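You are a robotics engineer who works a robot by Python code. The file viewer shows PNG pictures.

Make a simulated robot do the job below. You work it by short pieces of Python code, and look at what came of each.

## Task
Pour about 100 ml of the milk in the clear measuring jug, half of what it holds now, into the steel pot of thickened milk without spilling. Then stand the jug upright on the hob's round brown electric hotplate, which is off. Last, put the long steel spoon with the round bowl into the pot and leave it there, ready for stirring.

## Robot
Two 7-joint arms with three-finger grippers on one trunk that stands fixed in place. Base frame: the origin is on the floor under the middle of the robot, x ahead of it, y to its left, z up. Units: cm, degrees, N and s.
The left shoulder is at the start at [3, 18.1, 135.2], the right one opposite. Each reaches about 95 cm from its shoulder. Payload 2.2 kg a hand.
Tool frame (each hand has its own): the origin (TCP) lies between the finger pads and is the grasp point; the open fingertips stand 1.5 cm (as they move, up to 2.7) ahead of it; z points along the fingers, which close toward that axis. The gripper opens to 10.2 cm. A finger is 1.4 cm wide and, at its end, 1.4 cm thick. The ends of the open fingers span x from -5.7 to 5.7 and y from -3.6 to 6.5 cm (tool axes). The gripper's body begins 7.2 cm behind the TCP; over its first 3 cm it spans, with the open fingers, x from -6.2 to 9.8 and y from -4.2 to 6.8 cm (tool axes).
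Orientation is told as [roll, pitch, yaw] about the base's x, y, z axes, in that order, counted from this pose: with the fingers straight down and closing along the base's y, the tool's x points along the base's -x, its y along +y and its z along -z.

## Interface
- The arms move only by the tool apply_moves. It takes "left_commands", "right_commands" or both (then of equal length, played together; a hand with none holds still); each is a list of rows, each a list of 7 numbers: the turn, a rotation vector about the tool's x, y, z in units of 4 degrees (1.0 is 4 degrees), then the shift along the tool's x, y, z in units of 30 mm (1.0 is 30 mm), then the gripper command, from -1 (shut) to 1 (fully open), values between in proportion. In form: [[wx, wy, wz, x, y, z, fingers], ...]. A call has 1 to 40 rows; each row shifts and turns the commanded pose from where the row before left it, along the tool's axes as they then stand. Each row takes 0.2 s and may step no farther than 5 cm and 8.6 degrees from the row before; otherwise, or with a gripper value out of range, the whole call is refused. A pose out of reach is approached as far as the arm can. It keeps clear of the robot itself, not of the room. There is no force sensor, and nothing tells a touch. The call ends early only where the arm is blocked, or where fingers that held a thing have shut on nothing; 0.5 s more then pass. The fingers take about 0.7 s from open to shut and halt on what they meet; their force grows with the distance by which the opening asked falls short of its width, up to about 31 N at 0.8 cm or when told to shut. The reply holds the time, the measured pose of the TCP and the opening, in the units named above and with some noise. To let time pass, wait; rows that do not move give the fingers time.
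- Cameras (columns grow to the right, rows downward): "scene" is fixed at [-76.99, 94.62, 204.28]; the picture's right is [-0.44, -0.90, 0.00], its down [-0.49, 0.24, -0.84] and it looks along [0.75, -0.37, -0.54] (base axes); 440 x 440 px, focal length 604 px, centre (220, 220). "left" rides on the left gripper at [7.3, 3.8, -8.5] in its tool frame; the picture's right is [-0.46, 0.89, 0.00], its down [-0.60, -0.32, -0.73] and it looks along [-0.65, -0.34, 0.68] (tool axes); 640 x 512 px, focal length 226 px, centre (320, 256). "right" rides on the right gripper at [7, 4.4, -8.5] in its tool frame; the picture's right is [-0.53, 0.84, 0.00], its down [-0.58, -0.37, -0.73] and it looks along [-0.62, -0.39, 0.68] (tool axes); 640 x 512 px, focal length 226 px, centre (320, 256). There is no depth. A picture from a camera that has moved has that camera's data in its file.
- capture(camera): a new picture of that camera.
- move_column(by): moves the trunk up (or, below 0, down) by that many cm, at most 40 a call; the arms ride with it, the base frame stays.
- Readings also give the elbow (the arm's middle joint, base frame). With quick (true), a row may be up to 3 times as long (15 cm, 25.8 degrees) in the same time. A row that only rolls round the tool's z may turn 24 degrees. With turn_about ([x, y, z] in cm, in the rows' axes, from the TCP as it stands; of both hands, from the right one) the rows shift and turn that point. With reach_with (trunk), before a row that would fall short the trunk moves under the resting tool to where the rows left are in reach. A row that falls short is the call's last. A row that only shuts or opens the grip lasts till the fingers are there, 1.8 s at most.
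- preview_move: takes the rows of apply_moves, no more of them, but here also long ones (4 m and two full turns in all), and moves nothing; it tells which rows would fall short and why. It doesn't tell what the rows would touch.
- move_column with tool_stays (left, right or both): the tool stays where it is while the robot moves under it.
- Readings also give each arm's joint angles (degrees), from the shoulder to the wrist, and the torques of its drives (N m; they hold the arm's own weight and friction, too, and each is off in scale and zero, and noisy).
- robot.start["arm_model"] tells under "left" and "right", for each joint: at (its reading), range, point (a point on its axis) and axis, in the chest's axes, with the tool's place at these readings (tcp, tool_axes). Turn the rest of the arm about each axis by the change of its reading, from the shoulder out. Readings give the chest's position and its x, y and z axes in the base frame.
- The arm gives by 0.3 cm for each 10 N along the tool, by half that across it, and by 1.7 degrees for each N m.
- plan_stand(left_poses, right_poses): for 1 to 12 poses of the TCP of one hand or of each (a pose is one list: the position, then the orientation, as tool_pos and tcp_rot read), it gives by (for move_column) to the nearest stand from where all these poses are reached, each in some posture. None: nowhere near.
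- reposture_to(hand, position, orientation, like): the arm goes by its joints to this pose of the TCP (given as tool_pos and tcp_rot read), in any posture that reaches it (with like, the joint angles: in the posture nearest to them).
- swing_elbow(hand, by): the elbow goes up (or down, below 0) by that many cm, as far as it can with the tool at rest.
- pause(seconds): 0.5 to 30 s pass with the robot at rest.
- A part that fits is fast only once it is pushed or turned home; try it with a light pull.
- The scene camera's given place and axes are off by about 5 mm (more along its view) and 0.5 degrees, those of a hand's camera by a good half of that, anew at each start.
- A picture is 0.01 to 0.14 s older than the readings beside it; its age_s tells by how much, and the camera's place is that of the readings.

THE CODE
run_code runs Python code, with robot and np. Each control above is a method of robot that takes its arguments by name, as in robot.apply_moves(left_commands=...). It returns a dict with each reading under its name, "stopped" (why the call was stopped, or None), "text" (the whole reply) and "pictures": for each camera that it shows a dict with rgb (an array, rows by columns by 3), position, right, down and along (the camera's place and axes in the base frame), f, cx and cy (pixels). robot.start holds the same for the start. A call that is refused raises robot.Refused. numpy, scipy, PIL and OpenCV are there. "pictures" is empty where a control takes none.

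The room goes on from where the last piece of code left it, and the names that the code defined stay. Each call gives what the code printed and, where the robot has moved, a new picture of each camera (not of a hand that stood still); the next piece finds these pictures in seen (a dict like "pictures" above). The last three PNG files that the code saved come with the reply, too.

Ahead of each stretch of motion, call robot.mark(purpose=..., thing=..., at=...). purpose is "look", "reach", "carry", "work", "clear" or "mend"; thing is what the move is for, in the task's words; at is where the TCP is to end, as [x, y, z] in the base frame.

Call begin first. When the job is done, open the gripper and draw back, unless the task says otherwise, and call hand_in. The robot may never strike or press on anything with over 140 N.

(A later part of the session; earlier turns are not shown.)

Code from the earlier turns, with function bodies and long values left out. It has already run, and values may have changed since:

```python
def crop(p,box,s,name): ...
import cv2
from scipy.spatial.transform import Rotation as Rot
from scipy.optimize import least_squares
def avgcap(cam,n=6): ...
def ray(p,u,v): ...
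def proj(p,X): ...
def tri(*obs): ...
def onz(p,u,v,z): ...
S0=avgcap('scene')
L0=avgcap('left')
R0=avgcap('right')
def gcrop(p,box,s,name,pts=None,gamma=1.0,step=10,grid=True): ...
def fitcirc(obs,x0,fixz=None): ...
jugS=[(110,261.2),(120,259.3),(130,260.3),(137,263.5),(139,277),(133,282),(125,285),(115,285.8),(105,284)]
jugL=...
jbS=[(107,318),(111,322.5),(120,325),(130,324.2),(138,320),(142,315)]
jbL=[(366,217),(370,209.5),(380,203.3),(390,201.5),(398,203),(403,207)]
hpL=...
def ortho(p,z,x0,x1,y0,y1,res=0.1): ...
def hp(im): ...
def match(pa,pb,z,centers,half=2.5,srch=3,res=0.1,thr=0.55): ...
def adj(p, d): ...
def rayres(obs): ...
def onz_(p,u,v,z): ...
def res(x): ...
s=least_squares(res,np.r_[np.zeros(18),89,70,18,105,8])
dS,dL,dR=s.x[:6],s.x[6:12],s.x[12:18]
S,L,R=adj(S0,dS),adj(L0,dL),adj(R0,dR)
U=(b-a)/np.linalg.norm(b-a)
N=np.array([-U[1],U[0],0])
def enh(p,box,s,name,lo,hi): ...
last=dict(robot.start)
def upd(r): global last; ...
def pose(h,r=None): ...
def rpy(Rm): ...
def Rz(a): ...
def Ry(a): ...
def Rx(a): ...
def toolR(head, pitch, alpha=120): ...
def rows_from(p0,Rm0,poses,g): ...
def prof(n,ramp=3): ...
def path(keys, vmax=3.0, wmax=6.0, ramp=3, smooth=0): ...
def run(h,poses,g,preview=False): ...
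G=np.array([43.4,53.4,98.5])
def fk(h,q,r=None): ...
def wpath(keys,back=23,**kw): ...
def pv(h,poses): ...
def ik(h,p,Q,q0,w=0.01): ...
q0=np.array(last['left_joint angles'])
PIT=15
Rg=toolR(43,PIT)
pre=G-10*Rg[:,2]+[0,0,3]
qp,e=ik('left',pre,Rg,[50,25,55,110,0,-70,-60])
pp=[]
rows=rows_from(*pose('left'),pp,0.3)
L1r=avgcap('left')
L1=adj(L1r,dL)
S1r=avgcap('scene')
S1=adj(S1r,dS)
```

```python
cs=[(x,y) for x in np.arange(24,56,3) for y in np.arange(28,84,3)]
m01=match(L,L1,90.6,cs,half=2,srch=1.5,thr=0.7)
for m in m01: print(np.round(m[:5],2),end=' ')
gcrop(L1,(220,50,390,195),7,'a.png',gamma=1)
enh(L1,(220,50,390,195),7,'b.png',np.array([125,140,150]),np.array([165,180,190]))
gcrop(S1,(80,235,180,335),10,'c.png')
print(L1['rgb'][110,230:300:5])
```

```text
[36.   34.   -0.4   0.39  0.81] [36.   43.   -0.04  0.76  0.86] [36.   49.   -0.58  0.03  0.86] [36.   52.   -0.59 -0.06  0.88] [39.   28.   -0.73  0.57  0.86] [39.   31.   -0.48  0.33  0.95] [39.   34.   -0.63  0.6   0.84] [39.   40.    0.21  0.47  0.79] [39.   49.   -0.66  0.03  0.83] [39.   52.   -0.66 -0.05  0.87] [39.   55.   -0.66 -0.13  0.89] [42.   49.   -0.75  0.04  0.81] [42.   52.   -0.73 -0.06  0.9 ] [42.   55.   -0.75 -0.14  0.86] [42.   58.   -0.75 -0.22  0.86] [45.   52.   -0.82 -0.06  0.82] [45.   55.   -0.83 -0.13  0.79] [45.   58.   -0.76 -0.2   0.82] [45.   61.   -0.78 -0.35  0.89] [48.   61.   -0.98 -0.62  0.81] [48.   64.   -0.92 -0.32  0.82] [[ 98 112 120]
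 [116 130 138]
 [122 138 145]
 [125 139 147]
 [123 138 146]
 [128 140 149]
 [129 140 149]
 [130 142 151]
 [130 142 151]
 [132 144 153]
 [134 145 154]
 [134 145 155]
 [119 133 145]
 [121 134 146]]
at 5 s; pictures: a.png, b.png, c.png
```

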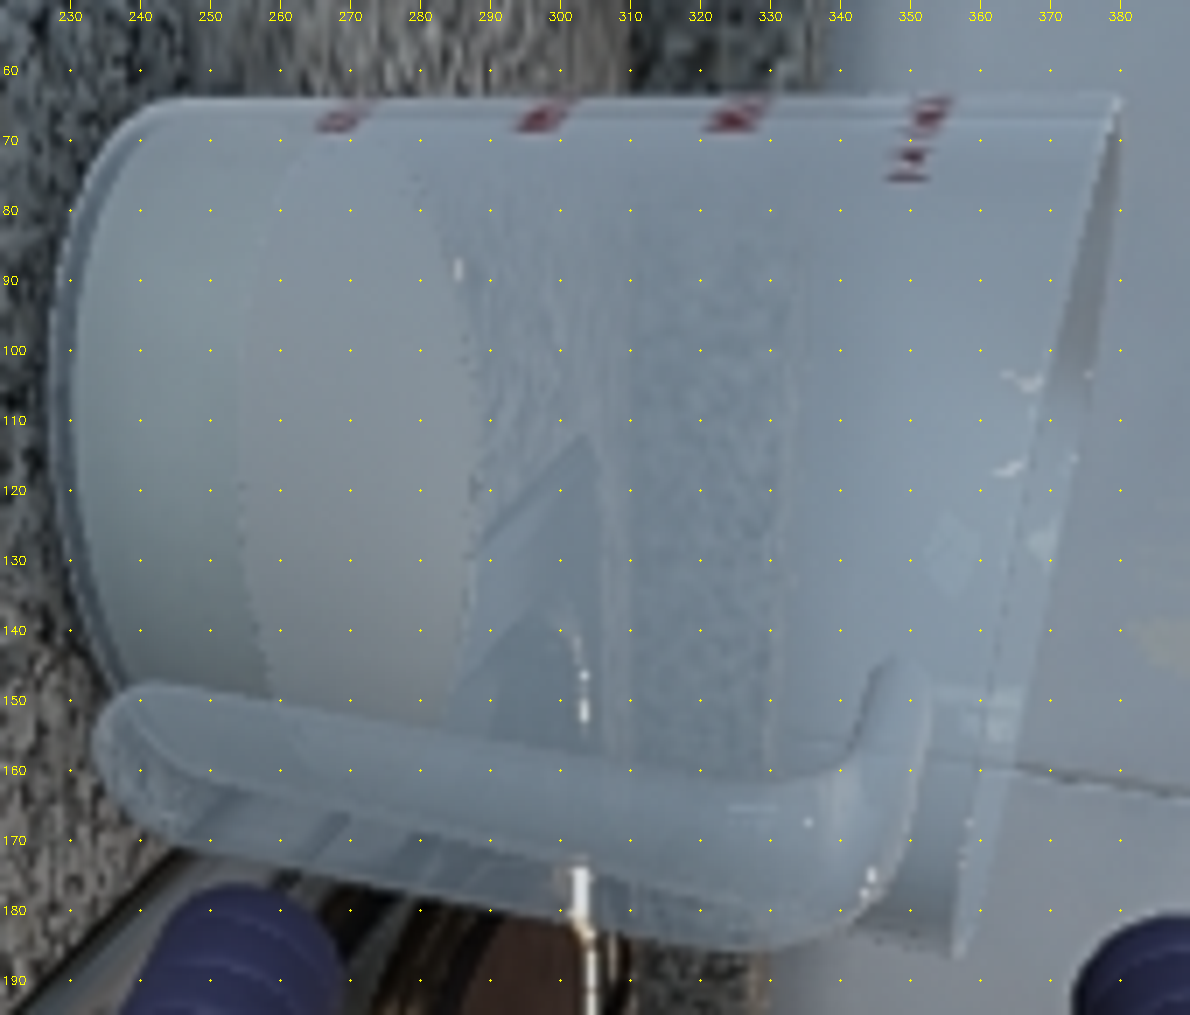

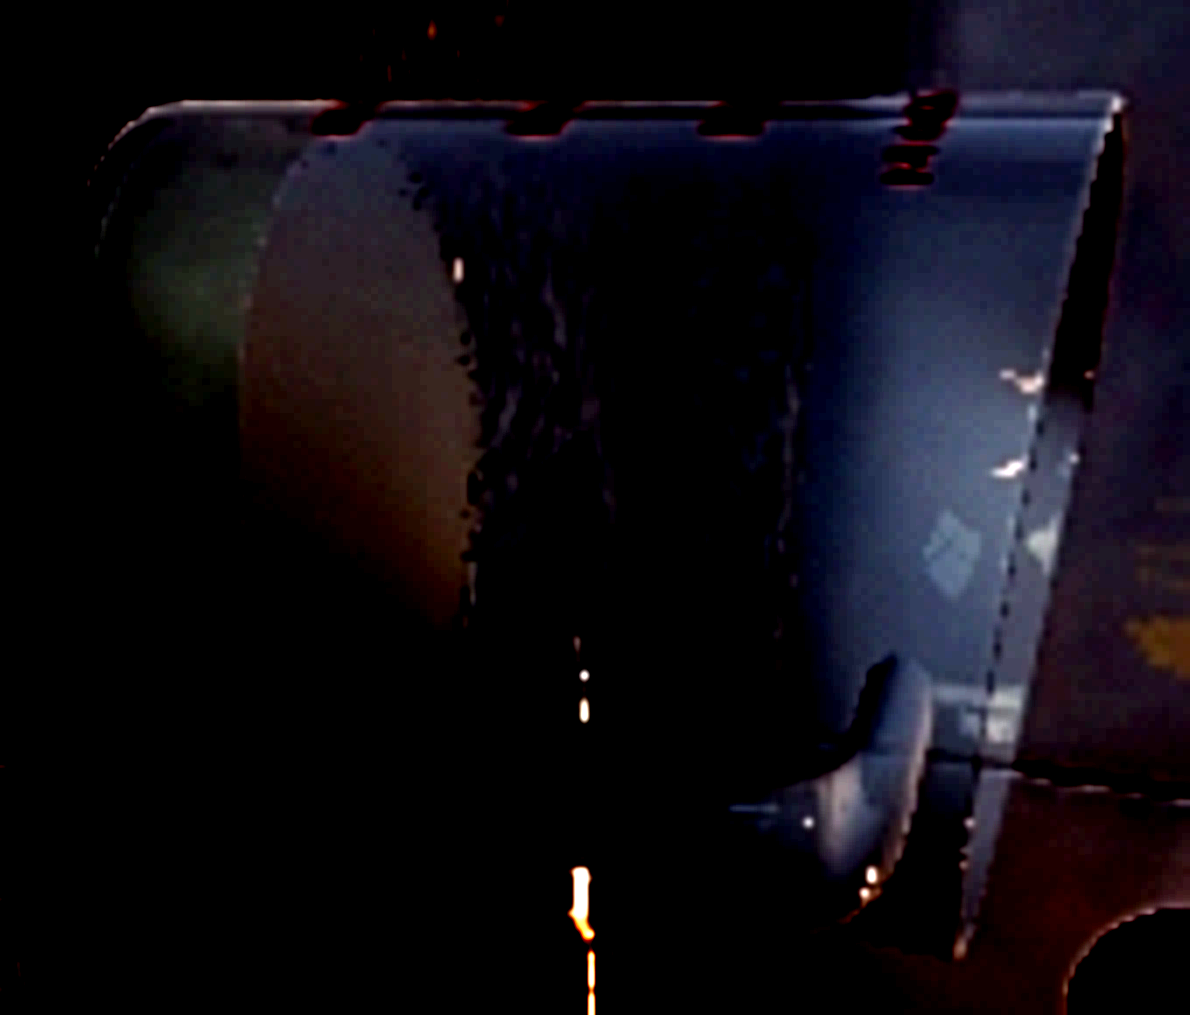

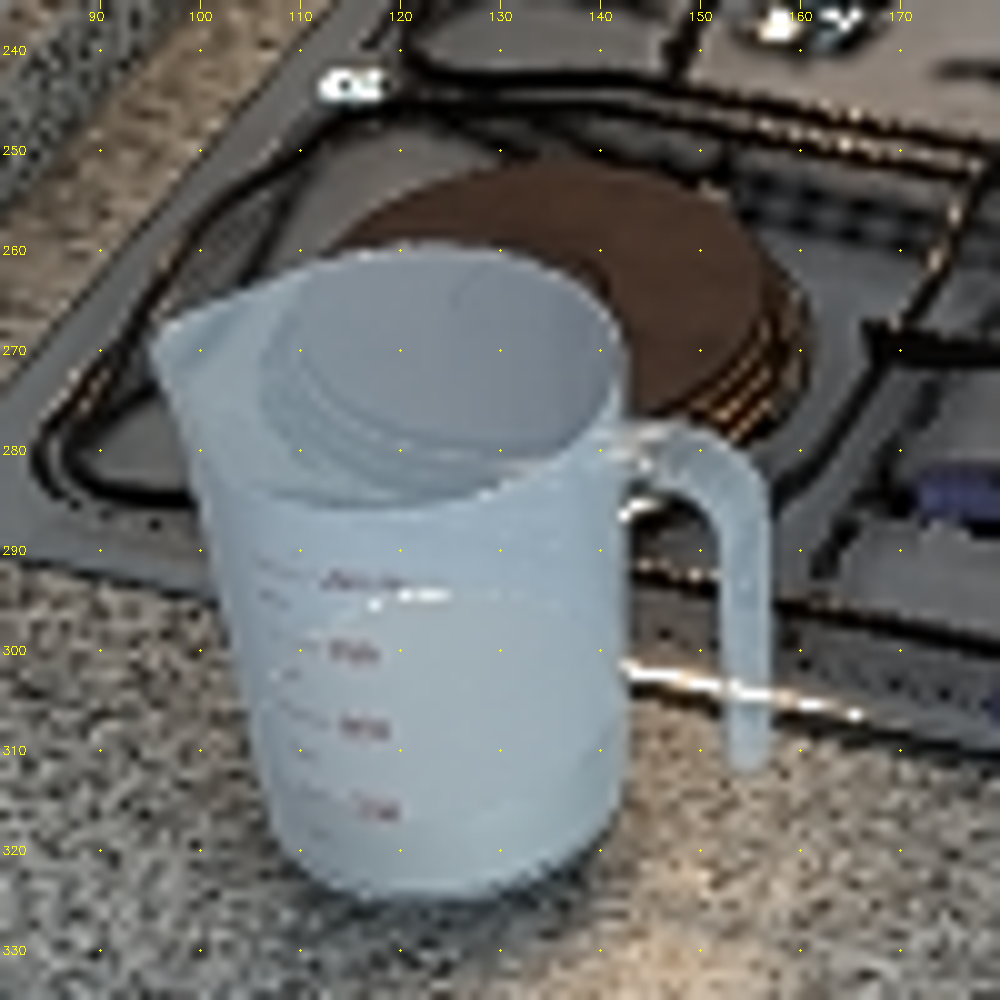

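```python
inl2=[m for m in m01 if m[1]>=49 and (m[1]<=55 or (m[0]==42) or (m[1]==64))]
jbL1=[(245,64.3),(237,68.5),(232,76),(228.5,87),(227,100),(227.2,112),(229,126),(232,138),(236,148)]
jrL1=[(379.5,72),(378,87),(375.5,106),(371.5,127),(367,147),(361,171),(374,85),(369,106),(365,127)]
mkL1=[(262,73.5),(258.5,80),(256,90),(254.3,100),(254,112),(254.5,124),(256.5,138),(258.5,148),(278,74),(282.5,82),(285.5,92),(287.5,103),(288.3,115),(287.8,128),(286.5,140),(284.5,150)]
mbL1=[(240,70),(234.5,79),(231.8,88),(230.6,100),(230.8,112),(232.5,126),(235.3,138)]
jugS+= [(142.5,270),(141,266)]
hpL1=[(279.8,225),(281,210),(284.5,196),(290,185),(303.5,200),(302,215),(297,233),(291,244.5),(285,248),(281,243)]
hpS2=[(114,258.5),(120,254.5),(128,251.8),(138,251),(147,253),(154,258),(156.5,264),(154,270),(147,276)]
def circres(p,pts,c,z,r):
    a=np.radians(np.arange(0,361,3));q=proj(p,np.stack([c[0]+r*np.cos(a),c[1]+r*np.sin(a),np.full(len(a),z)],1))
    return polyres(q,pts)
def polyres(q,pts):
    pts=np.array(pts,float);d=q[1:]-q[:-1];w=pts[:,None]-q[None,:-1];t=np.clip((w*d).sum(2)/(d*d).sum(1),0,1);e=w-t[...,None]*d
    k=(e*e).sum(2).argmin(1);i=np.arange(len(pts));ee=e[i,k];dd=d[k]
    return np.linalg.norm(ee,axis=1)*np.sign(dd[:,0]*ee[:,1]-dd[:,1]*ee[:,0])
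def res2(x):
    C=[adj(S0,x[0:6]),adj(L0,x[6:12]),adj(R0,x[12:18]),adj(adj(L1r,x[6:12]),x[23:29])];z=x[18]
    r=list(res(x[:23]))+list(x[23:29]/[.04,.04,.04,.05,.05,.05])
    for m in inl2:
        r+=list((onz_(C[1],*m[5],z)-onz_(C[3],*m[6],z))[:2]/0.04)
    c=x[29:31];rb,zt,rt,zm,rm,zb,rmb=x[31:38];h=x[38:42]
    for i,pts,zz,rr in [(0,jbS,z,rb),(1,jbL,z,rb),(3,jbL1,z,rb),(0,jugS,zt,rt),(1,jugL,zt,rt),(3,jrL1+[(380,63.5),(356.7,186.5)],zt,rt),(3,mkL1,zm,rm),(3,mbL1,zb,rmb)]:
        r+=list(circres(C[i],pts,c,zz,rr)/0.5)
    for i,pts in [(0,hpS2),(1,hpL[:-2]),(3,hpL1)]: r+=list(circres(C[i],pts,h[:2],h[2],h[3])/0.6)
    return np.array(r)
s2=least_squares(res2,np.r_[s.x,np.zeros(6),50.7,59.8,5.1,105,5.9,93.5,5,90.8,4.9,68.9,50.7,92.3,7.2],loss='soft_l1')
x=s2.x;print(s2.cost,len(s2.fun));sd=np.sqrt(np.diag(np.linalg.inv(s2.jac.T@s2.jac)))
for nm,sl in dict(S=slice(0,6),L=slice(6,12),R=slice(12,18),z=slice(18,19),pot=slice(19,23),d=slice(23,29),jug=slice(29,38),hot=slice(38,42)).items(): print(nm,x[sl],sd[sl])
dS,dL,dR=x[:6],x[6:12],x[12:18]
S,L,R,L1,S1=adj(S0,dS),adj(L0,dL),adj(R0,dR),adj(adj(L1r,dL),x[23:29]),adj(S1r,dS)
print('handle end',tri((S,155,311),(L,353,217),(L1,240,157.5)))
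print('handle root',tri((S,141,279.5),(L,369,251),(L1,347,151)))
print('spout',tri((S,95,269),(L,429,263)),onz(S,95,269,x[32]),onz(L,429,263,x[32]))
print(s2.fun[-120:])
```

```text
50.13785863912853 323
S [0.35 0.11 1.49 0.28 0.24 0.33] [0.3  0.19 0.52 0.06 0.11 0.08]
L [ 0.1  -0.15 -0.03 -0.06 -0.23  0.1 ] [0.09 0.15 0.26 0.08 0.09 0.1 ]
R [ 0.66 -0.06  0.92 -0.02  0.04 -0.03] [0.28 0.18 0.46 0.18 0.19 0.19]
z [90.35] [0.11]
pot [ 70.14  17.96 105.23   7.75] [0.35 0.27 0.21 0.06]
d [ 0.01  0.01  0.02 -0.02 -0.    0.02] [0.04 0.04 0.05 0.06 0.05 0.05]
jug [ 51.15  59.91   4.98 104.7    5.91  93.31   4.89  90.73   4.91] [0.23 0.19 0.04 0.09 0.04 0.11 0.04 0.15 0.12]
hot [68.86 50.76 92.32  7.05] [0.34 0.22 0.14 0.08]
handle end (array([44.38, 53.2 , 93.82]), [0.04, 0.22, 0.24])
handle root (array([ 46.55,  55.46, 103.7 ]), [0.27, 0.45, 0.42])
spout (array([ 55.1 ,  65.46, 104.93]), [0.13, 0.13]) [ 55.62  65.37 104.7 ] [ 55.19  65.48 104.7 ]
[-0.03 -0.18  0.49  0.09  0.45  0.08  0.28 -0.1   0.43  0.04  0.29 -0.07 -1.02 -0.06 -0.1  -0.61  0.1   0.18  0.68  1.    1.74  0.95  0.71  0.79
  0.04  0.17 -0.58 -0.06  0.17 -0.08 -0.44 -0.68 -0.64 -0.39  0.75  0.29 -0.34 -0.85 -0.95 -0.62 -0.63 -1.   -0.34  1.33  1.27  0.37 -0.06  0.14
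  0.07 -0.27 -0.29 -0.37 -1.66 -0.75  0.02  0.19  0.47  0.43 -1.44 -0.65  0.46  0.12 -0.82 -1.88 -0.6   0.07 -0.26  1.64 -0.34  0.55  1.03  0.21
  0.35 -0.57 -0.88 -1.11  0.14 -1.54 -0.59 -0.34  0.09  0.15 -0.02  0.67  1.94 -0.27  0.64  0.97  0.26 -0.34 -0.71 -0.59  0.49  0.68  0.85  0.95
  0.57 -0.04  0.53  0.41  1.15 -1.24 -0.2   1.18  1.8  -0.88  0.04  0.46 -0.46 -0.53 -0.91 -0.14 -0.21 -1.48 -0.42 -0.35 -0.82 -0.83 -0.13  0.15]
at 5 s; pictures: none, as the robot has not moved
```

```python
JC=x[29:31].copy();ZC=x[18];POT=x[19:23].copy();HOT=x[38:42].copy()
sil=[(S,152.2,297),(S,157.0,297),(S,152.9,308),(S,156.7,308),(L,350.2,228),(L,356.5,228),(L,350.2,221),(L,355.7,221),(L1,290,156),(L1,290,179.7),(L1,255,149),(L1,255,172.7),(L1,315,160.3),(L1,315,184.3)]
def hres(h):
    a=np.radians(h[0]);e=np.array([np.cos(a),np.sin(a)]);t=np.array([-e[1],e[0]]);r=[]
    for p,u,v in sil:
        o,d=ray(p,u,v);c=JC-h[1]*e;k=((c-o[:2])@d[:2])/(d[:2]@d[:2]);z=o[2]+k*d[2]-98
        ax=np.r_[-e*h[4],1];n=np.cross(d,ax);n/=np.linalg.norm(n)
        dist=abs(n@(np.r_[c,98]-o));r.append(dist-(1+h[5]*z)*np.hypot(h[2]*(n[:2]@e),h[3]*(n[:2]@t)))
    return r
sh=least_squares(hres,[43,9.7,.6,1,0,0]);print(sh.x.round(3).tolist(),sh.fun)
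a=np.radians(sh.x[0]);e=np.array([np.cos(a),np.sin(a),0]);t=np.array([-e[1],e[0],0])
def onplane(p,u,v,P0,n):
    o,d=ray(p,u,v);return o+d*((P0-o)@n)/(d@n)
J0=np.r_[JC,ZC]
for uv in [(142,279.5),(147,279.5),(152,281.5),(154.3,286),(154.5,292),(154.7,300),(154.8,311),(95,269)]:
    X=onplane(S,*uv,J0,t)-J0;print(uv,round(X@e,2),round(X[2],2))
X=onplane(L,429,263,J0,t)-J0;print(X@e,X[2])
gcrop(L1,(440,220,640,512),4,'a.png',step=20)
```

```text
[47.233, 9.55, 0.474, 1.148, 0.049, 0.002] [ 0.03  0.03 -0.09 -0.1   0.09  0.04 -0.01  0.02 -0.03  0.01  0.03  0.03 -0.01 -0.04]
(142, 279.5) -6.32 13.31
(147, 279.5) -7.77 13.62
(152, 281.5) -9.16 13.25
(154.3, 286) -9.72 11.85
(154.5, 292) -9.65 9.78
(154.7, 300) -9.52 6.98
(154.8, 311) -9.29 3.02
(95, 269) 7.29 14.0
7.7144291731868755 13.465839401456392
at 5 s; pictures: a.png
```

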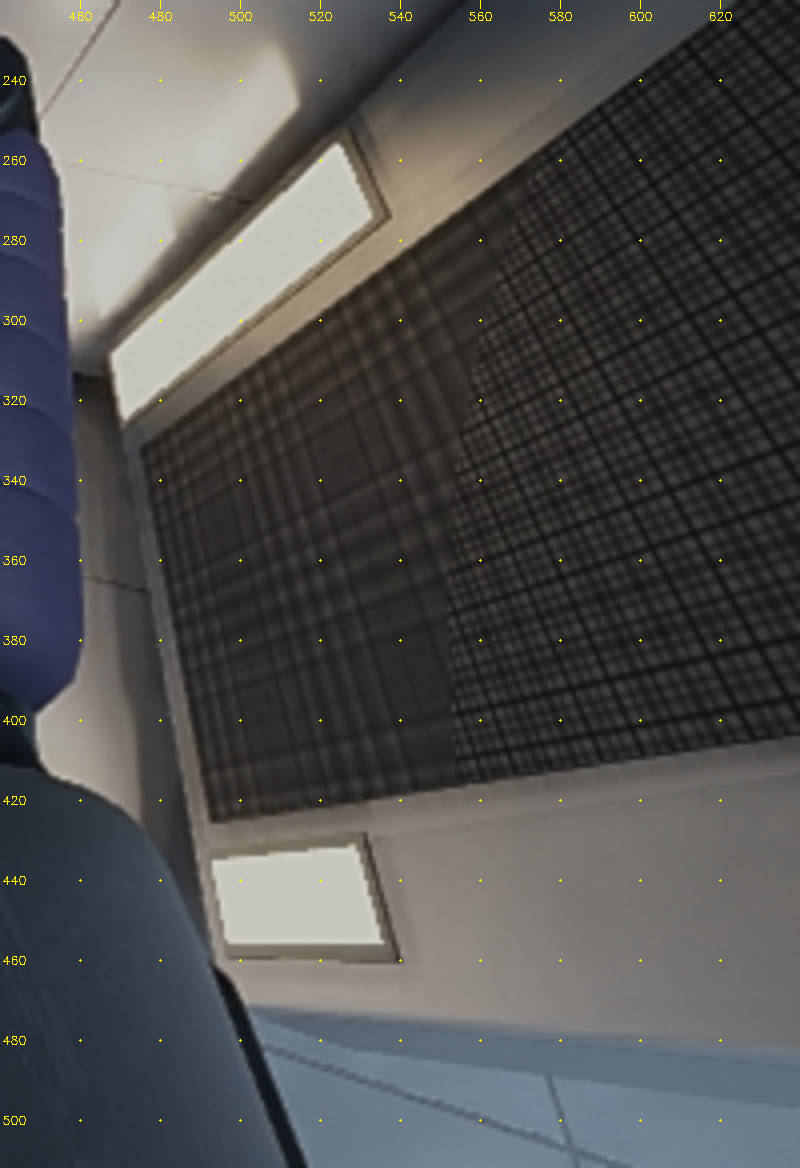

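```python
o,d1=ray(L1,500,471);_,d2=ray(L1,640,482.5);X=onplane(S,188,114,o,np.cross(d1,d2));print('hood',X,X@U,X@N)
X=onplane(S,257,42,o,np.cross(d1,d2));print('hood',X,X@U,X@N)
HEAD=47.0
Rg=toolR(HEAD,PIT);G=J0-9.75*e+[0,0,8.3];print(G)
robot.mark(purpose='reach',thing='clear measuring jug',at=G.tolist())
pp=path([pose('left'),(G-4.5*Rg[:,2],Rg),(G,Rg)],vmax=1.8,smooth=1,ramp=2)
run('left',pp,np.linspace(0.3,0.0,len(pp)))
L2=adj(avgcap('left'),dL);S2=adj(avgcap('scene'),dS)
def jugpts(J,Rj):
    a=np.radians(np.arange(0,360,6));o=[]
    for z,r in [(0,5.0),(14.35,5.91)]: o+= [[r*np.cos(b),r*np.sin(b),z] for b in a]
    for z in [4,8,11]: o+=[[-9.55-0.049*(z-7.65)+0.47*np.cos(b),1.15*np.sin(b),z] for b in a[::3]]
    return np.array(o)@Rj.T+J
gcrop(L2,(180,0,500,320),3,'a.png',pts=jugpts(J0,Rz(47.2)),step=20)
gcrop(S2,(80,235,220,345),7,'b.png',pts=jugpts(J0,Rz(47.2)))
```

```text
hood [ 41.94  42.5  150.02] -0.9759320153167158 59.70053069744515
hood [ 83.03   1.05 150.29] 57.38612484402489 60.01638990101246
[44.53 52.76 98.65]
9 rows; stopped None t 7.7 pos [44.54 52.76 98.74] err [0.01 0.   0.09] rot err [-0.   -0.15 -0.25] w 4.77 q [46.5, 24.0, 76.1, 64.7, 2.1, -74.9, -74.1] elbow [20.42, 38.59, 138.3]
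at 8 s; pictures: scene, left, a.png, b.png
```

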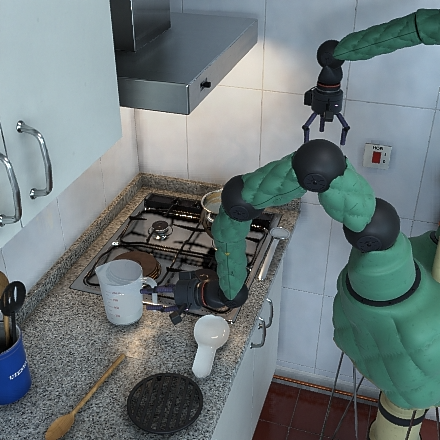

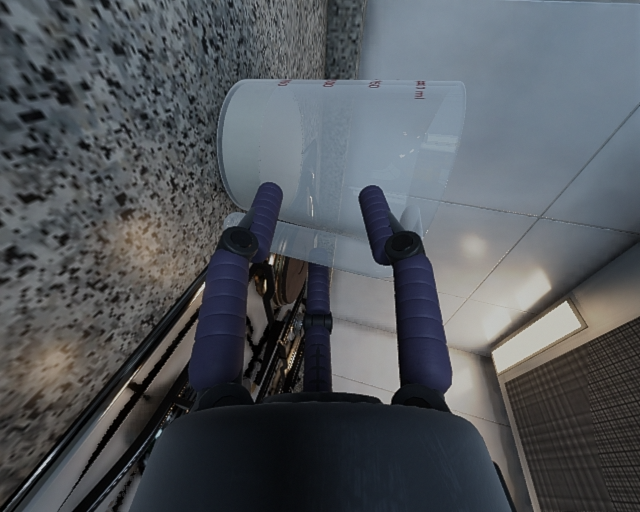

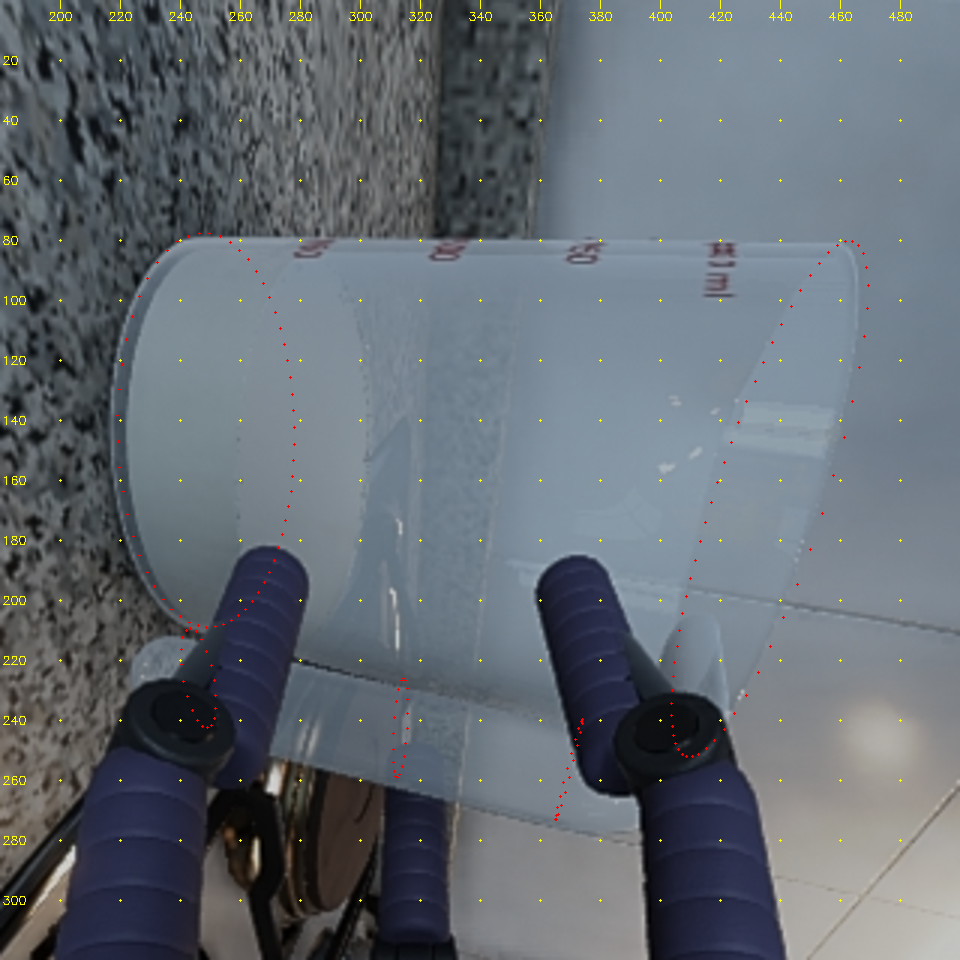

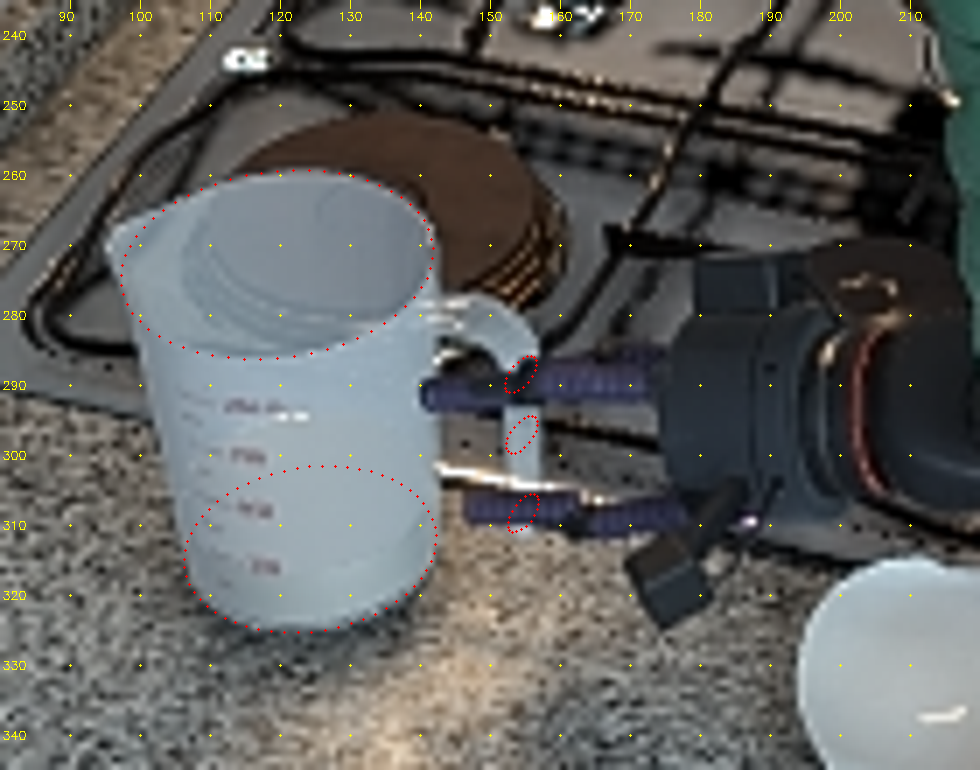

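```python
G2=G+0.6*t
robot.mark(purpose='reach',thing='clear measuring jug',at=G2.tolist())
run('left',[(G+0.3*t,Rg),(G2,Rg),(G2,Rg),(G2,Rg)],[-0.15,-0.3,-1,-1])
L3=adj(avgcap('left'),dL);S3=adj(avgcap('scene'),dS)
gcrop(L3,(200,60,480,300),4,'a.png',pts=jugpts(J0,Rz(47.2)),step=20)
gcrop(S3,(80,235,220,345),7,'b.png',pts=jugpts(J0,Rz(47.2)))
print(last['left_joint torques'])
```

```text
4 rows; stopped None t 9.4 pos [44.18 53.16 98.44] err [ 0.09 -0.   -0.21] rot err [ 0.1   0.15 -0.2 ] w 2.99 q [47.5, 24.0, 76.0, 64.7, 1.2, -74.6, -73.9] elbow [19.89, 39.06, 138.27]
[-3.42, -17.47, -8.86, -3.11, -0.38, -1.48, -0.18]
at 9 s; pictures: scene, left, a.png, b.png
```

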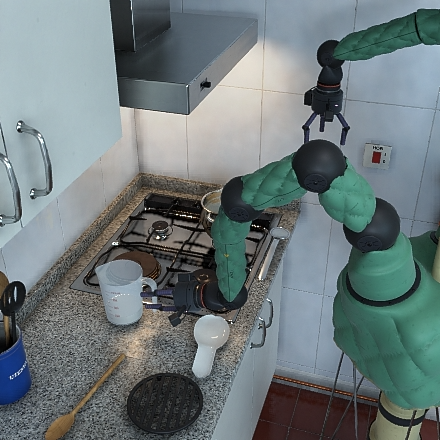

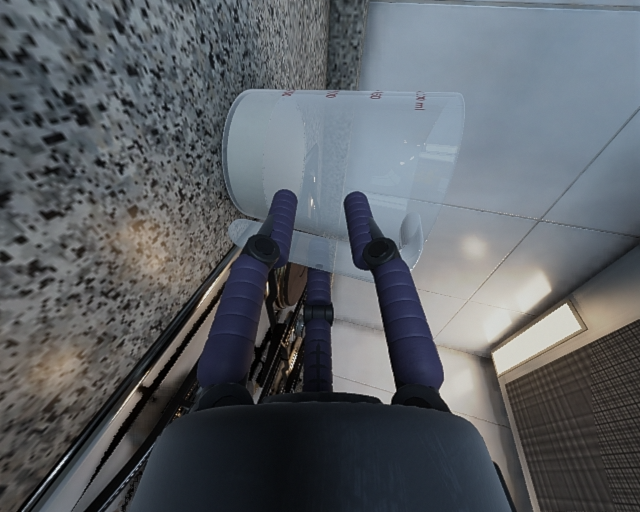

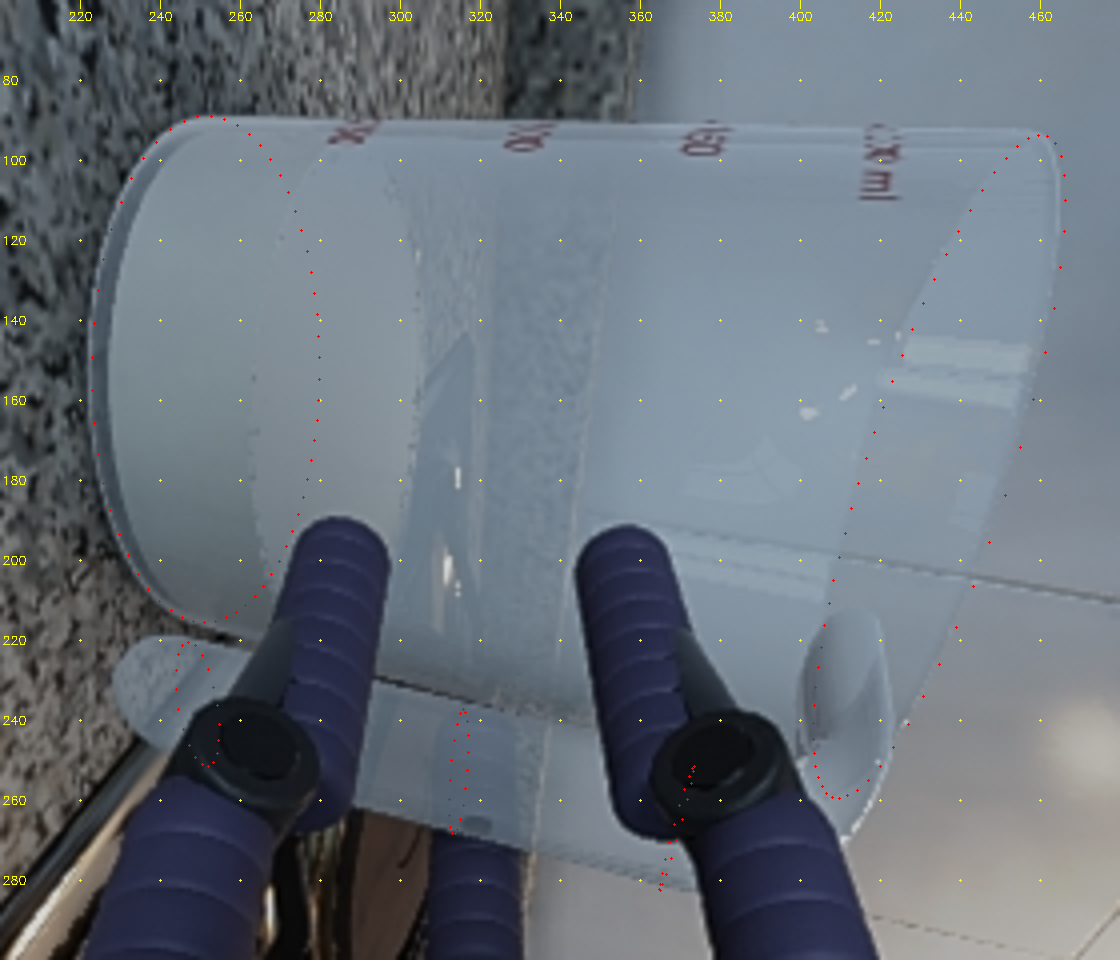

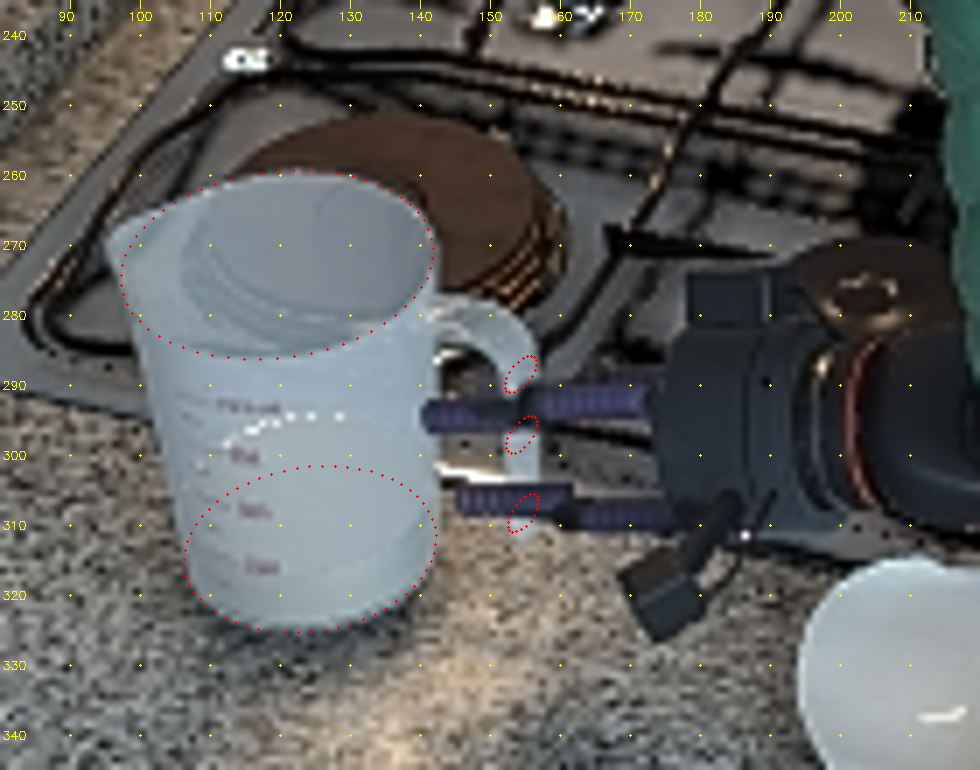

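```python
pg,Qg=pose('left')
Jt=Qg.T@(J0-pg);Rjt=Qg.T@Rz(45.2)
robot.mark(purpose='carry',thing='clear measuring jug',at=(pg+[0,0,5]).tolist())
run('left',path([(pg,Qg),(pg+[0,0,5],Qg)],vmax=1.5,ramp=2),-1)
def jugpose():
    p,Q=pose('left');return p+Q@Jt,Q@Rjt
L4=adj(avgcap('left'),dL);S4=adj(avgcap('scene'),dS)
gcrop(L4,(200,60,480,300),4,'a.png',pts=jugpts(*jugpose()),step=20)
gcrop(S4,(80,220,220,330),7,'b.png',pts=jugpts(*jugpose()))
print(last['left_joint torques'])
```

```text
6 rows; stopped None t 11.3 pos [ 44.16  53.22 103.59] err [-0.02  0.06  0.15] rot err [-0.14  0.1   0.  ] w 2.99 q [45.7, 13.5, 76.3, 73.0, 3.2, -72.8, -74.6] elbow [19.09, 38.66, 143.07]
[-4.9, -18.7, -11.76, -4.83, -0.77, -2.95, -0.25]
at 11 s; pictures: scene, left, a.png, b.png
```

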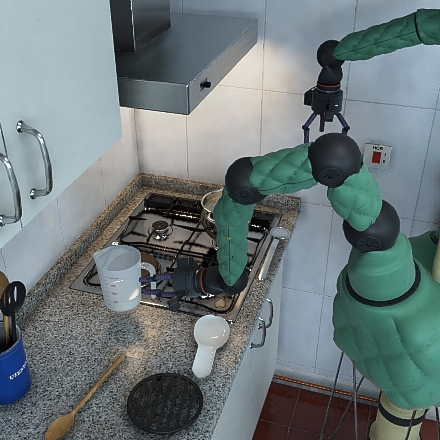

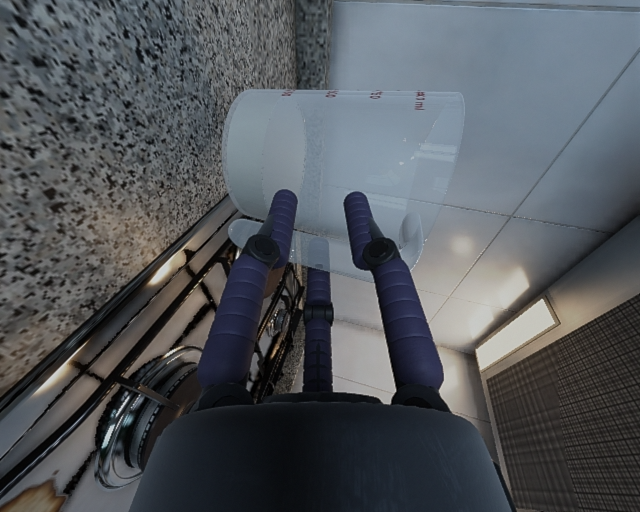

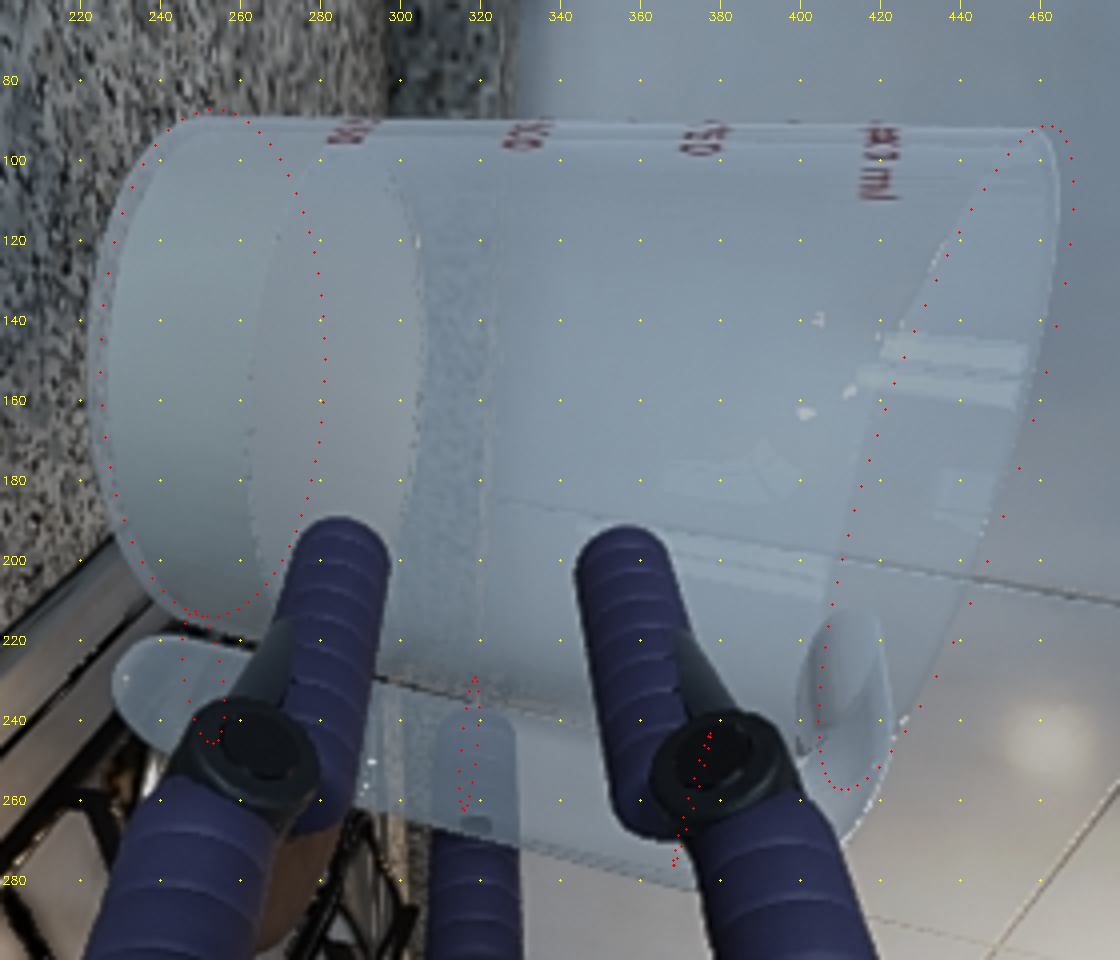

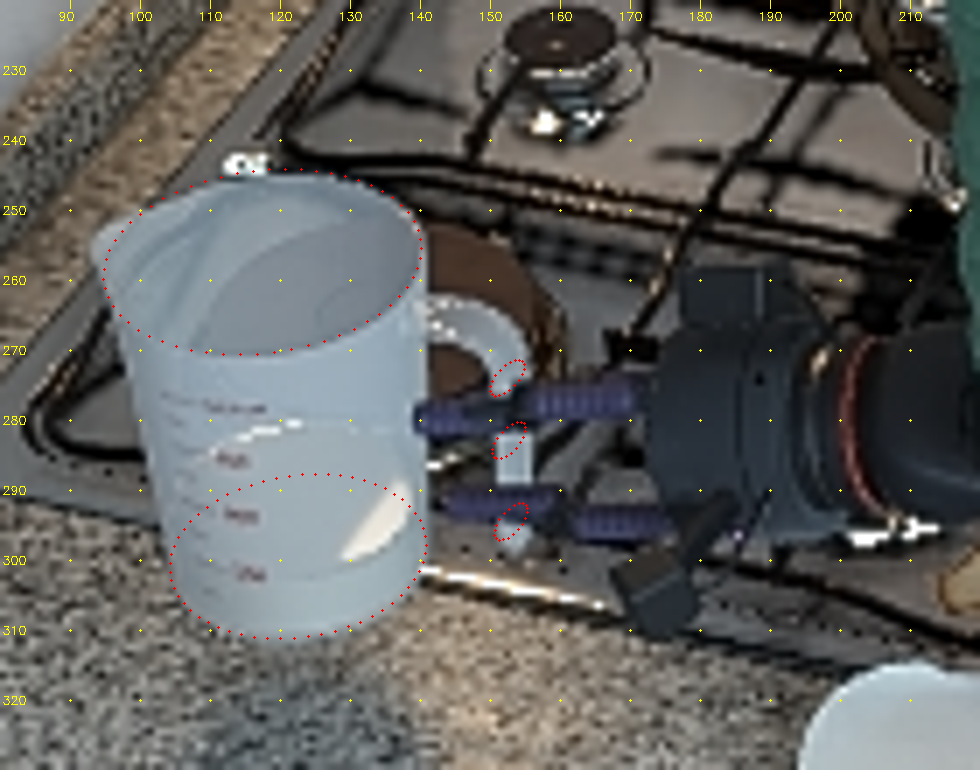

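```python
r=robot.capture(camera='left');print(r.keys())
def camT(p): return p['position'],np.stack([p['right'],p['down'],p['along']],1)
def incam(p):
    q=dict(p);q['position']=np.zeros(3);q['right'],q['down'],q['along']=np.eye(3);return q
o,A=camT(L3);Jc=A.T@(J0-o);Rjc=A.T@Rz(47.2)
L4=adj(avgcap('left',16),dL)
def enh2(p,box,s,name,pts=None,gain=6,sig=12):
    im=p['rgb'].astype(np.float32);q=dict(p);q['rgb']=np.clip(128+gain*(im-cv2.GaussianBlur(im,(0,0),sig)),0,255).astype(np.uint8);gcrop(q,box,s,name,pts=pts)
enh2(L4,(210,80,340,230),8,'a.png');enh2(L4,(360,80,480,280),6,'b.png')
hh=np.arange(0.3+0.025,14.3,0.05)
def rin(h): return 4.77+0.064*h
def vol(th,lev):
    # level: height of surface above jug base centre; tilt th about y (spout down)
    s_,c_=np.sin(np.radians(th)),np.cos(np.radians(th));r=rin(hh);d=np.clip((hh*c_-lev)/max(s_,1e-6)/r,-1,1)
    return (r*r*(np.arccos(d)-d*np.sqrt(1-d*d))).sum()*0.05
for th in range(60,86,2):
    print(th,[round(vol(th,14.3*np.cos(np.radians(th))-rl*np.sin(np.radians(th)))) for rl in (5.69,6.3,6.9)])
```

```text
dict_keys(['stopped', 'text', 'taken', 'pictures'])
60 [376, 307, 246]
62 [334, 266, 207]
64 [294, 228, 171]
66 [255, 191, 138]
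68 [219, 157, 108]
70 [184, 126, 80]
72 [151, 97, 56]
74 [121, 71, 36]
76 [93, 48, 20]
78 [67, 28, 8]
80 [45, 13, 1]
82 [25, 3, 0]
84 [10, 0, 0]
at 11 s; pictures: a.png, b.png
```

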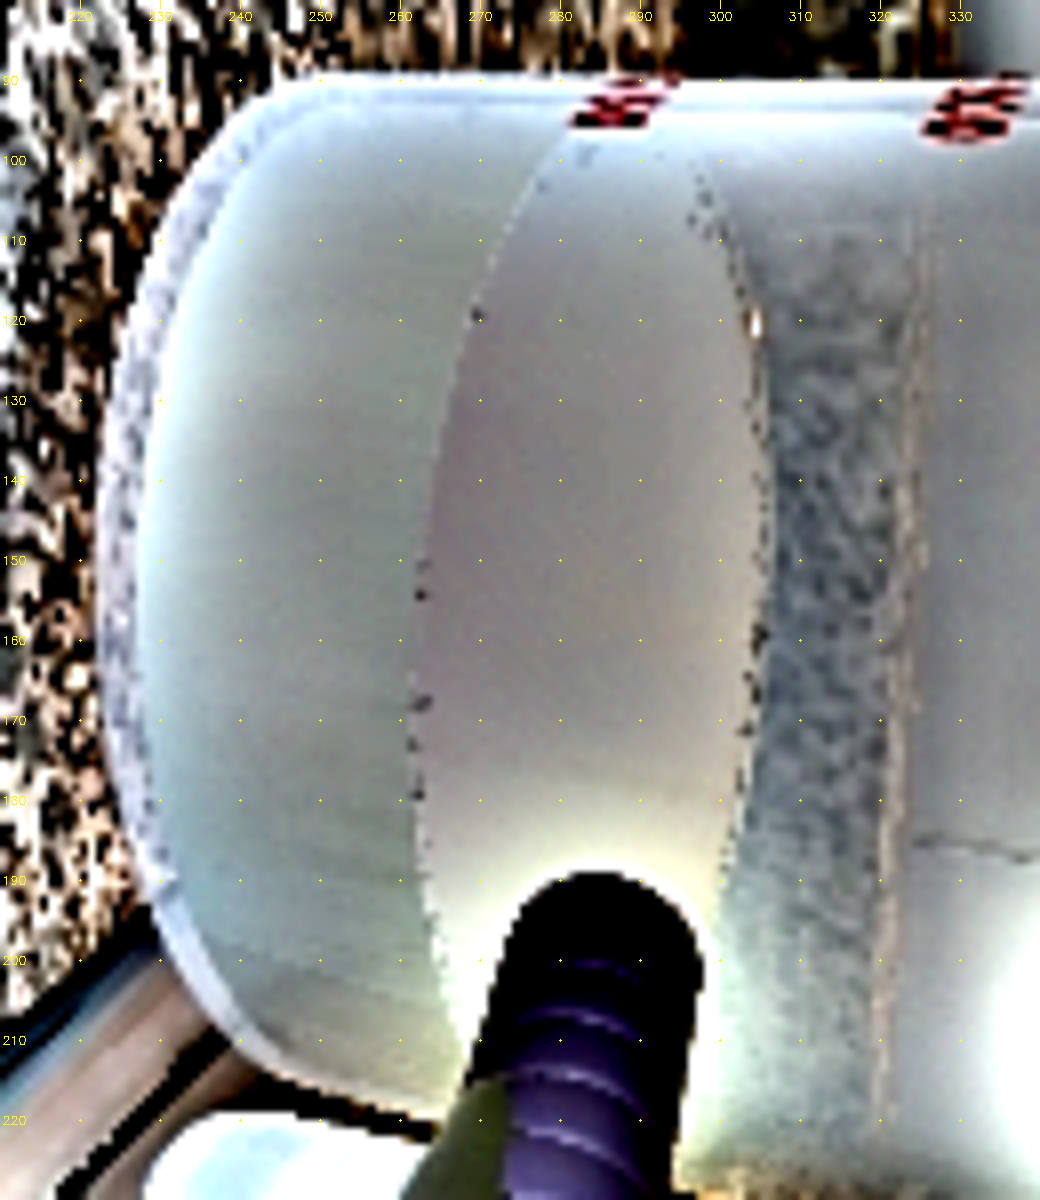

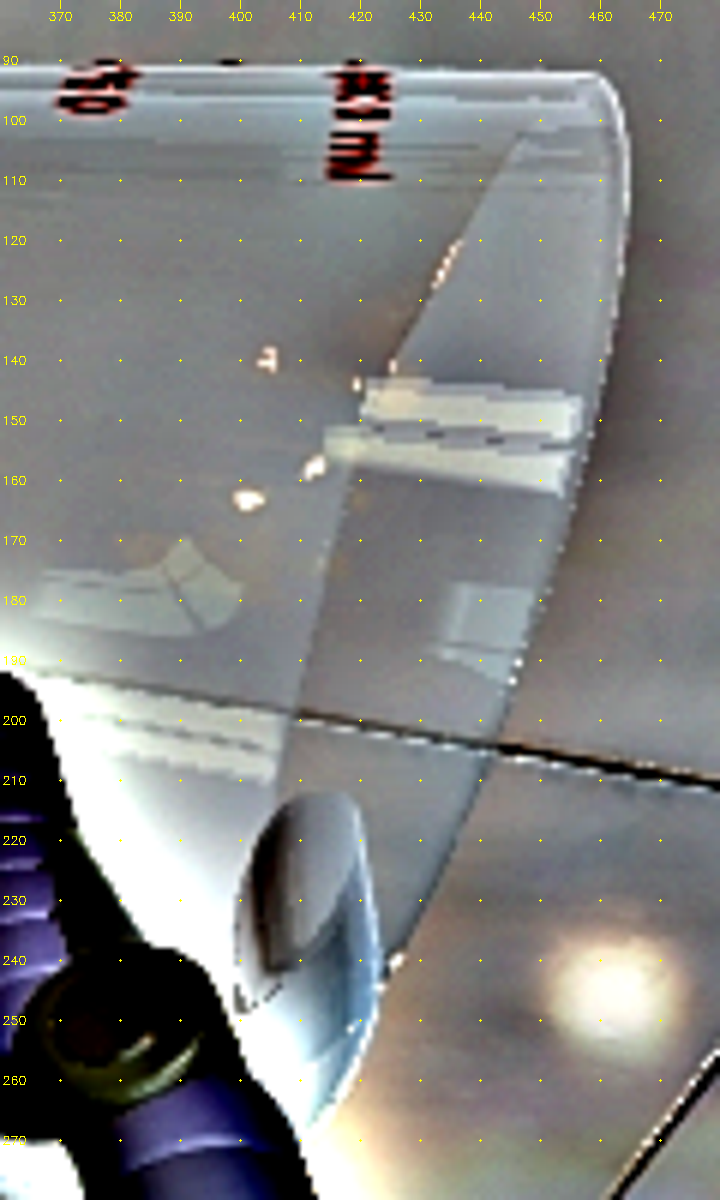

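```python
# jug in tool frame, through the (noise-free) camera mount
def mount(h,praws):
    pass
camp=np.array([7.3,3.8,-8.5])
p,Q=pose('left');o,A=camT(L4)
Jw=o+A@Jc;Rjw=A@Rjc
print(Jw,Rot.from_matrix(Rjw).as_euler('xyz',degrees=True),Q.T@(o-p))
p0_,Q0_=pose('left',robot.start);print(Q0_.T@(L['position']-p0_),Qg.T@(L3['position']-pg))
Cp=(Q.T@(o-p)+Q0_.T@(L['position']-p0_)+Qg.T@(L3['position']-pg))/3
CA=Rot.from_matrix(np.array([Q.T@A,Q0_.T@camT(L)[1],Qg.T@camT(L3)[1]])).mean().as_matrix()
Jt=Cp+CA@Jc;Rjt=CA@Rjc;print(Cp,Jt)
def jugfromcam(p):
    o,A=camT(p);return o+A@Jc,A@Rjc
def toolfromcam(p):
    o,A=camT(p);Q=A@CA.T;return o-Q@Cp,Q
mk4=[(279,99),(274,107),(269.5,118),(266,131),(263.5,145),(262,160),(261.5,175),(262.5,188),(265.5,202),(298.5,105),(302.5,114),(305.3,126),(306.3,140),(306,155),(304.3,171),(301.8,185)]
def milkcurve(p,lev,dr=0):
    J,Rj=jugfromcam(p);n=Rj[2];a=np.radians(np.arange(0,361,2));cr=n[0]*np.cos(a)+n[1]*np.sin(a)
    h=(lev-(4.77+dr)*cr)/(n[2]+0.064*cr);r=rin(h)+dr;X=np.stack([r*np.cos(a),r*np.sin(a),h],1)
    low=h<0.3
    if low.any():
        X[low,2]=0.3;X[low,0]=(rin(.3)+dr)*np.cos(a[low]);X[low,1]=(rin(.3)+dr)*np.sin(a[low]);nn=np.array([n[0],n[1],0]);X[low]+=np.outer((lev-X[low]@n)/(nn@nn),nn)
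        X=X[np.hypot(X[:,0],X[:,1])<=rin(X[:,2])+dr+0.02]
    return X@Rj.T+J
def tilt(p): return np.degrees(np.arccos(jugfromcam(p)[1][2,2]))
def fitlev(p,pts,l0):
    s=least_squares(lambda x:polyres(proj(p,milkcurve(p,x[0])),pts),[l0]);print('tilt',tilt(p).round(2),'lev',s.x,'vol',vol(tilt(p),s.x[0]).round(1),s.fun);return s.x[0]
fitlev(L4,mk4,3)
hp_=[onz(R,u,v,104.5) for u,v in [(510,90),(525,68),(540,55),(562,50),(578,55),(583,68),(565,97)]];print(np.array(hp_))
print(tri((R,562,54),(S,220,222),(L,288,317.5)))
SP=np.array([7.0,0,14.2])
def toolforjug(spout,head,th):
    Rj=Rz(head)@Ry(th);J=np.array(spout)-Rj@SP;Q=Rj@Rjt.T;return J-Q@Jt,Q
a_=np.radians(np.arange(0,360,5))
OBS=np.vstack([np.stack([POT[0]+r_*np.cos(a_),POT[1]+r_*np.sin(a_),np.full(len(a_),z_)],1) for r_,z_ in [(7.9,105.4),(8.5,100)]]+[np.array(hp_)+[0,0,0.5]])
def clear(p,Q):
    J=p+Q@Jt;Rj=Q@Rjt;X=(OBS-J)@Rj;h=np.clip(X[:,2],0,14.3);dr=np.maximum(np.hypot(X[:,0],X[:,1])-(5.05+0.06*h+np.clip(h-11,0,9)*0.36*(X[:,0]>0)),0)
    return np.hypot(dr,X[:,2]-h).min()
def outplane(p,Q):
    P_,_=fk('left',last['left_joint angles']);ax=P_[1]-P_[0];w=p-22.85*Q[:,2];n=np.cross(ax,w-P_[1]);n/=np.linalg.norm(n);return np.degrees(np.arcsin(n@Q[:,2]))
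def report(pp):
    q=np.array(last['left_joint angles'],float)
    for p,Q in pp:
        q,e_=ik('left',p,Q,q);w=p-22.85*Q[:,2];Rj=Q@Rjt
        print(p,Rot.from_matrix(Rj).as_euler('xyz',degrees=True).round(1),'clr %.1f out %.1f hood %.1f rh %.1f'%(clear(p,Q),outplane(p,Q),np.hypot(max(59.8-w@N,0),max(150-w[2],0)),np.hypot(*(w[:2]-[49.5,-2.5]))),q.round(0))
```

```text
[51.06 59.79 95.38] [ 0.07  0.16 47.13] [ 7.38  4.04 -8.53]
[ 7.25  3.91 -8.47] [ 7.38  4.17 -8.41]
[ 7.34  4.04 -8.47] [ 2.19 -4.97 11.4 ]
code21:26: RuntimeWarning: invalid value encountered in arccos
  def tilt(p): return np.degrees(np.arccos(jugfromcam(p)[1][2,2]))
tilt nan lev [2.86] vol nan [ 0.05 -0.05 -0.04 -0.09 -0.04  0.07  0.41  0.38 -0.   -1.03 -0.05  0.56  0.51  0.4   0.25  0.32]
[[ 62.24  19.48 104.5 ]
 [ 60.62  21.07 104.5 ]
 [ 60.14  22.54 104.5 ]
 [ 60.98  24.7  104.5 ]
 [ 62.56  26.36 104.5 ]
 [ 64.43  27.08 104.5 ]
 [ 67.03  25.62 104.5 ]]
(array([ 61.38,  24.68, 104.65]), [0.03, 0.03, 0.06])
at 11 s; pictures: none, as the robot has not moved
```

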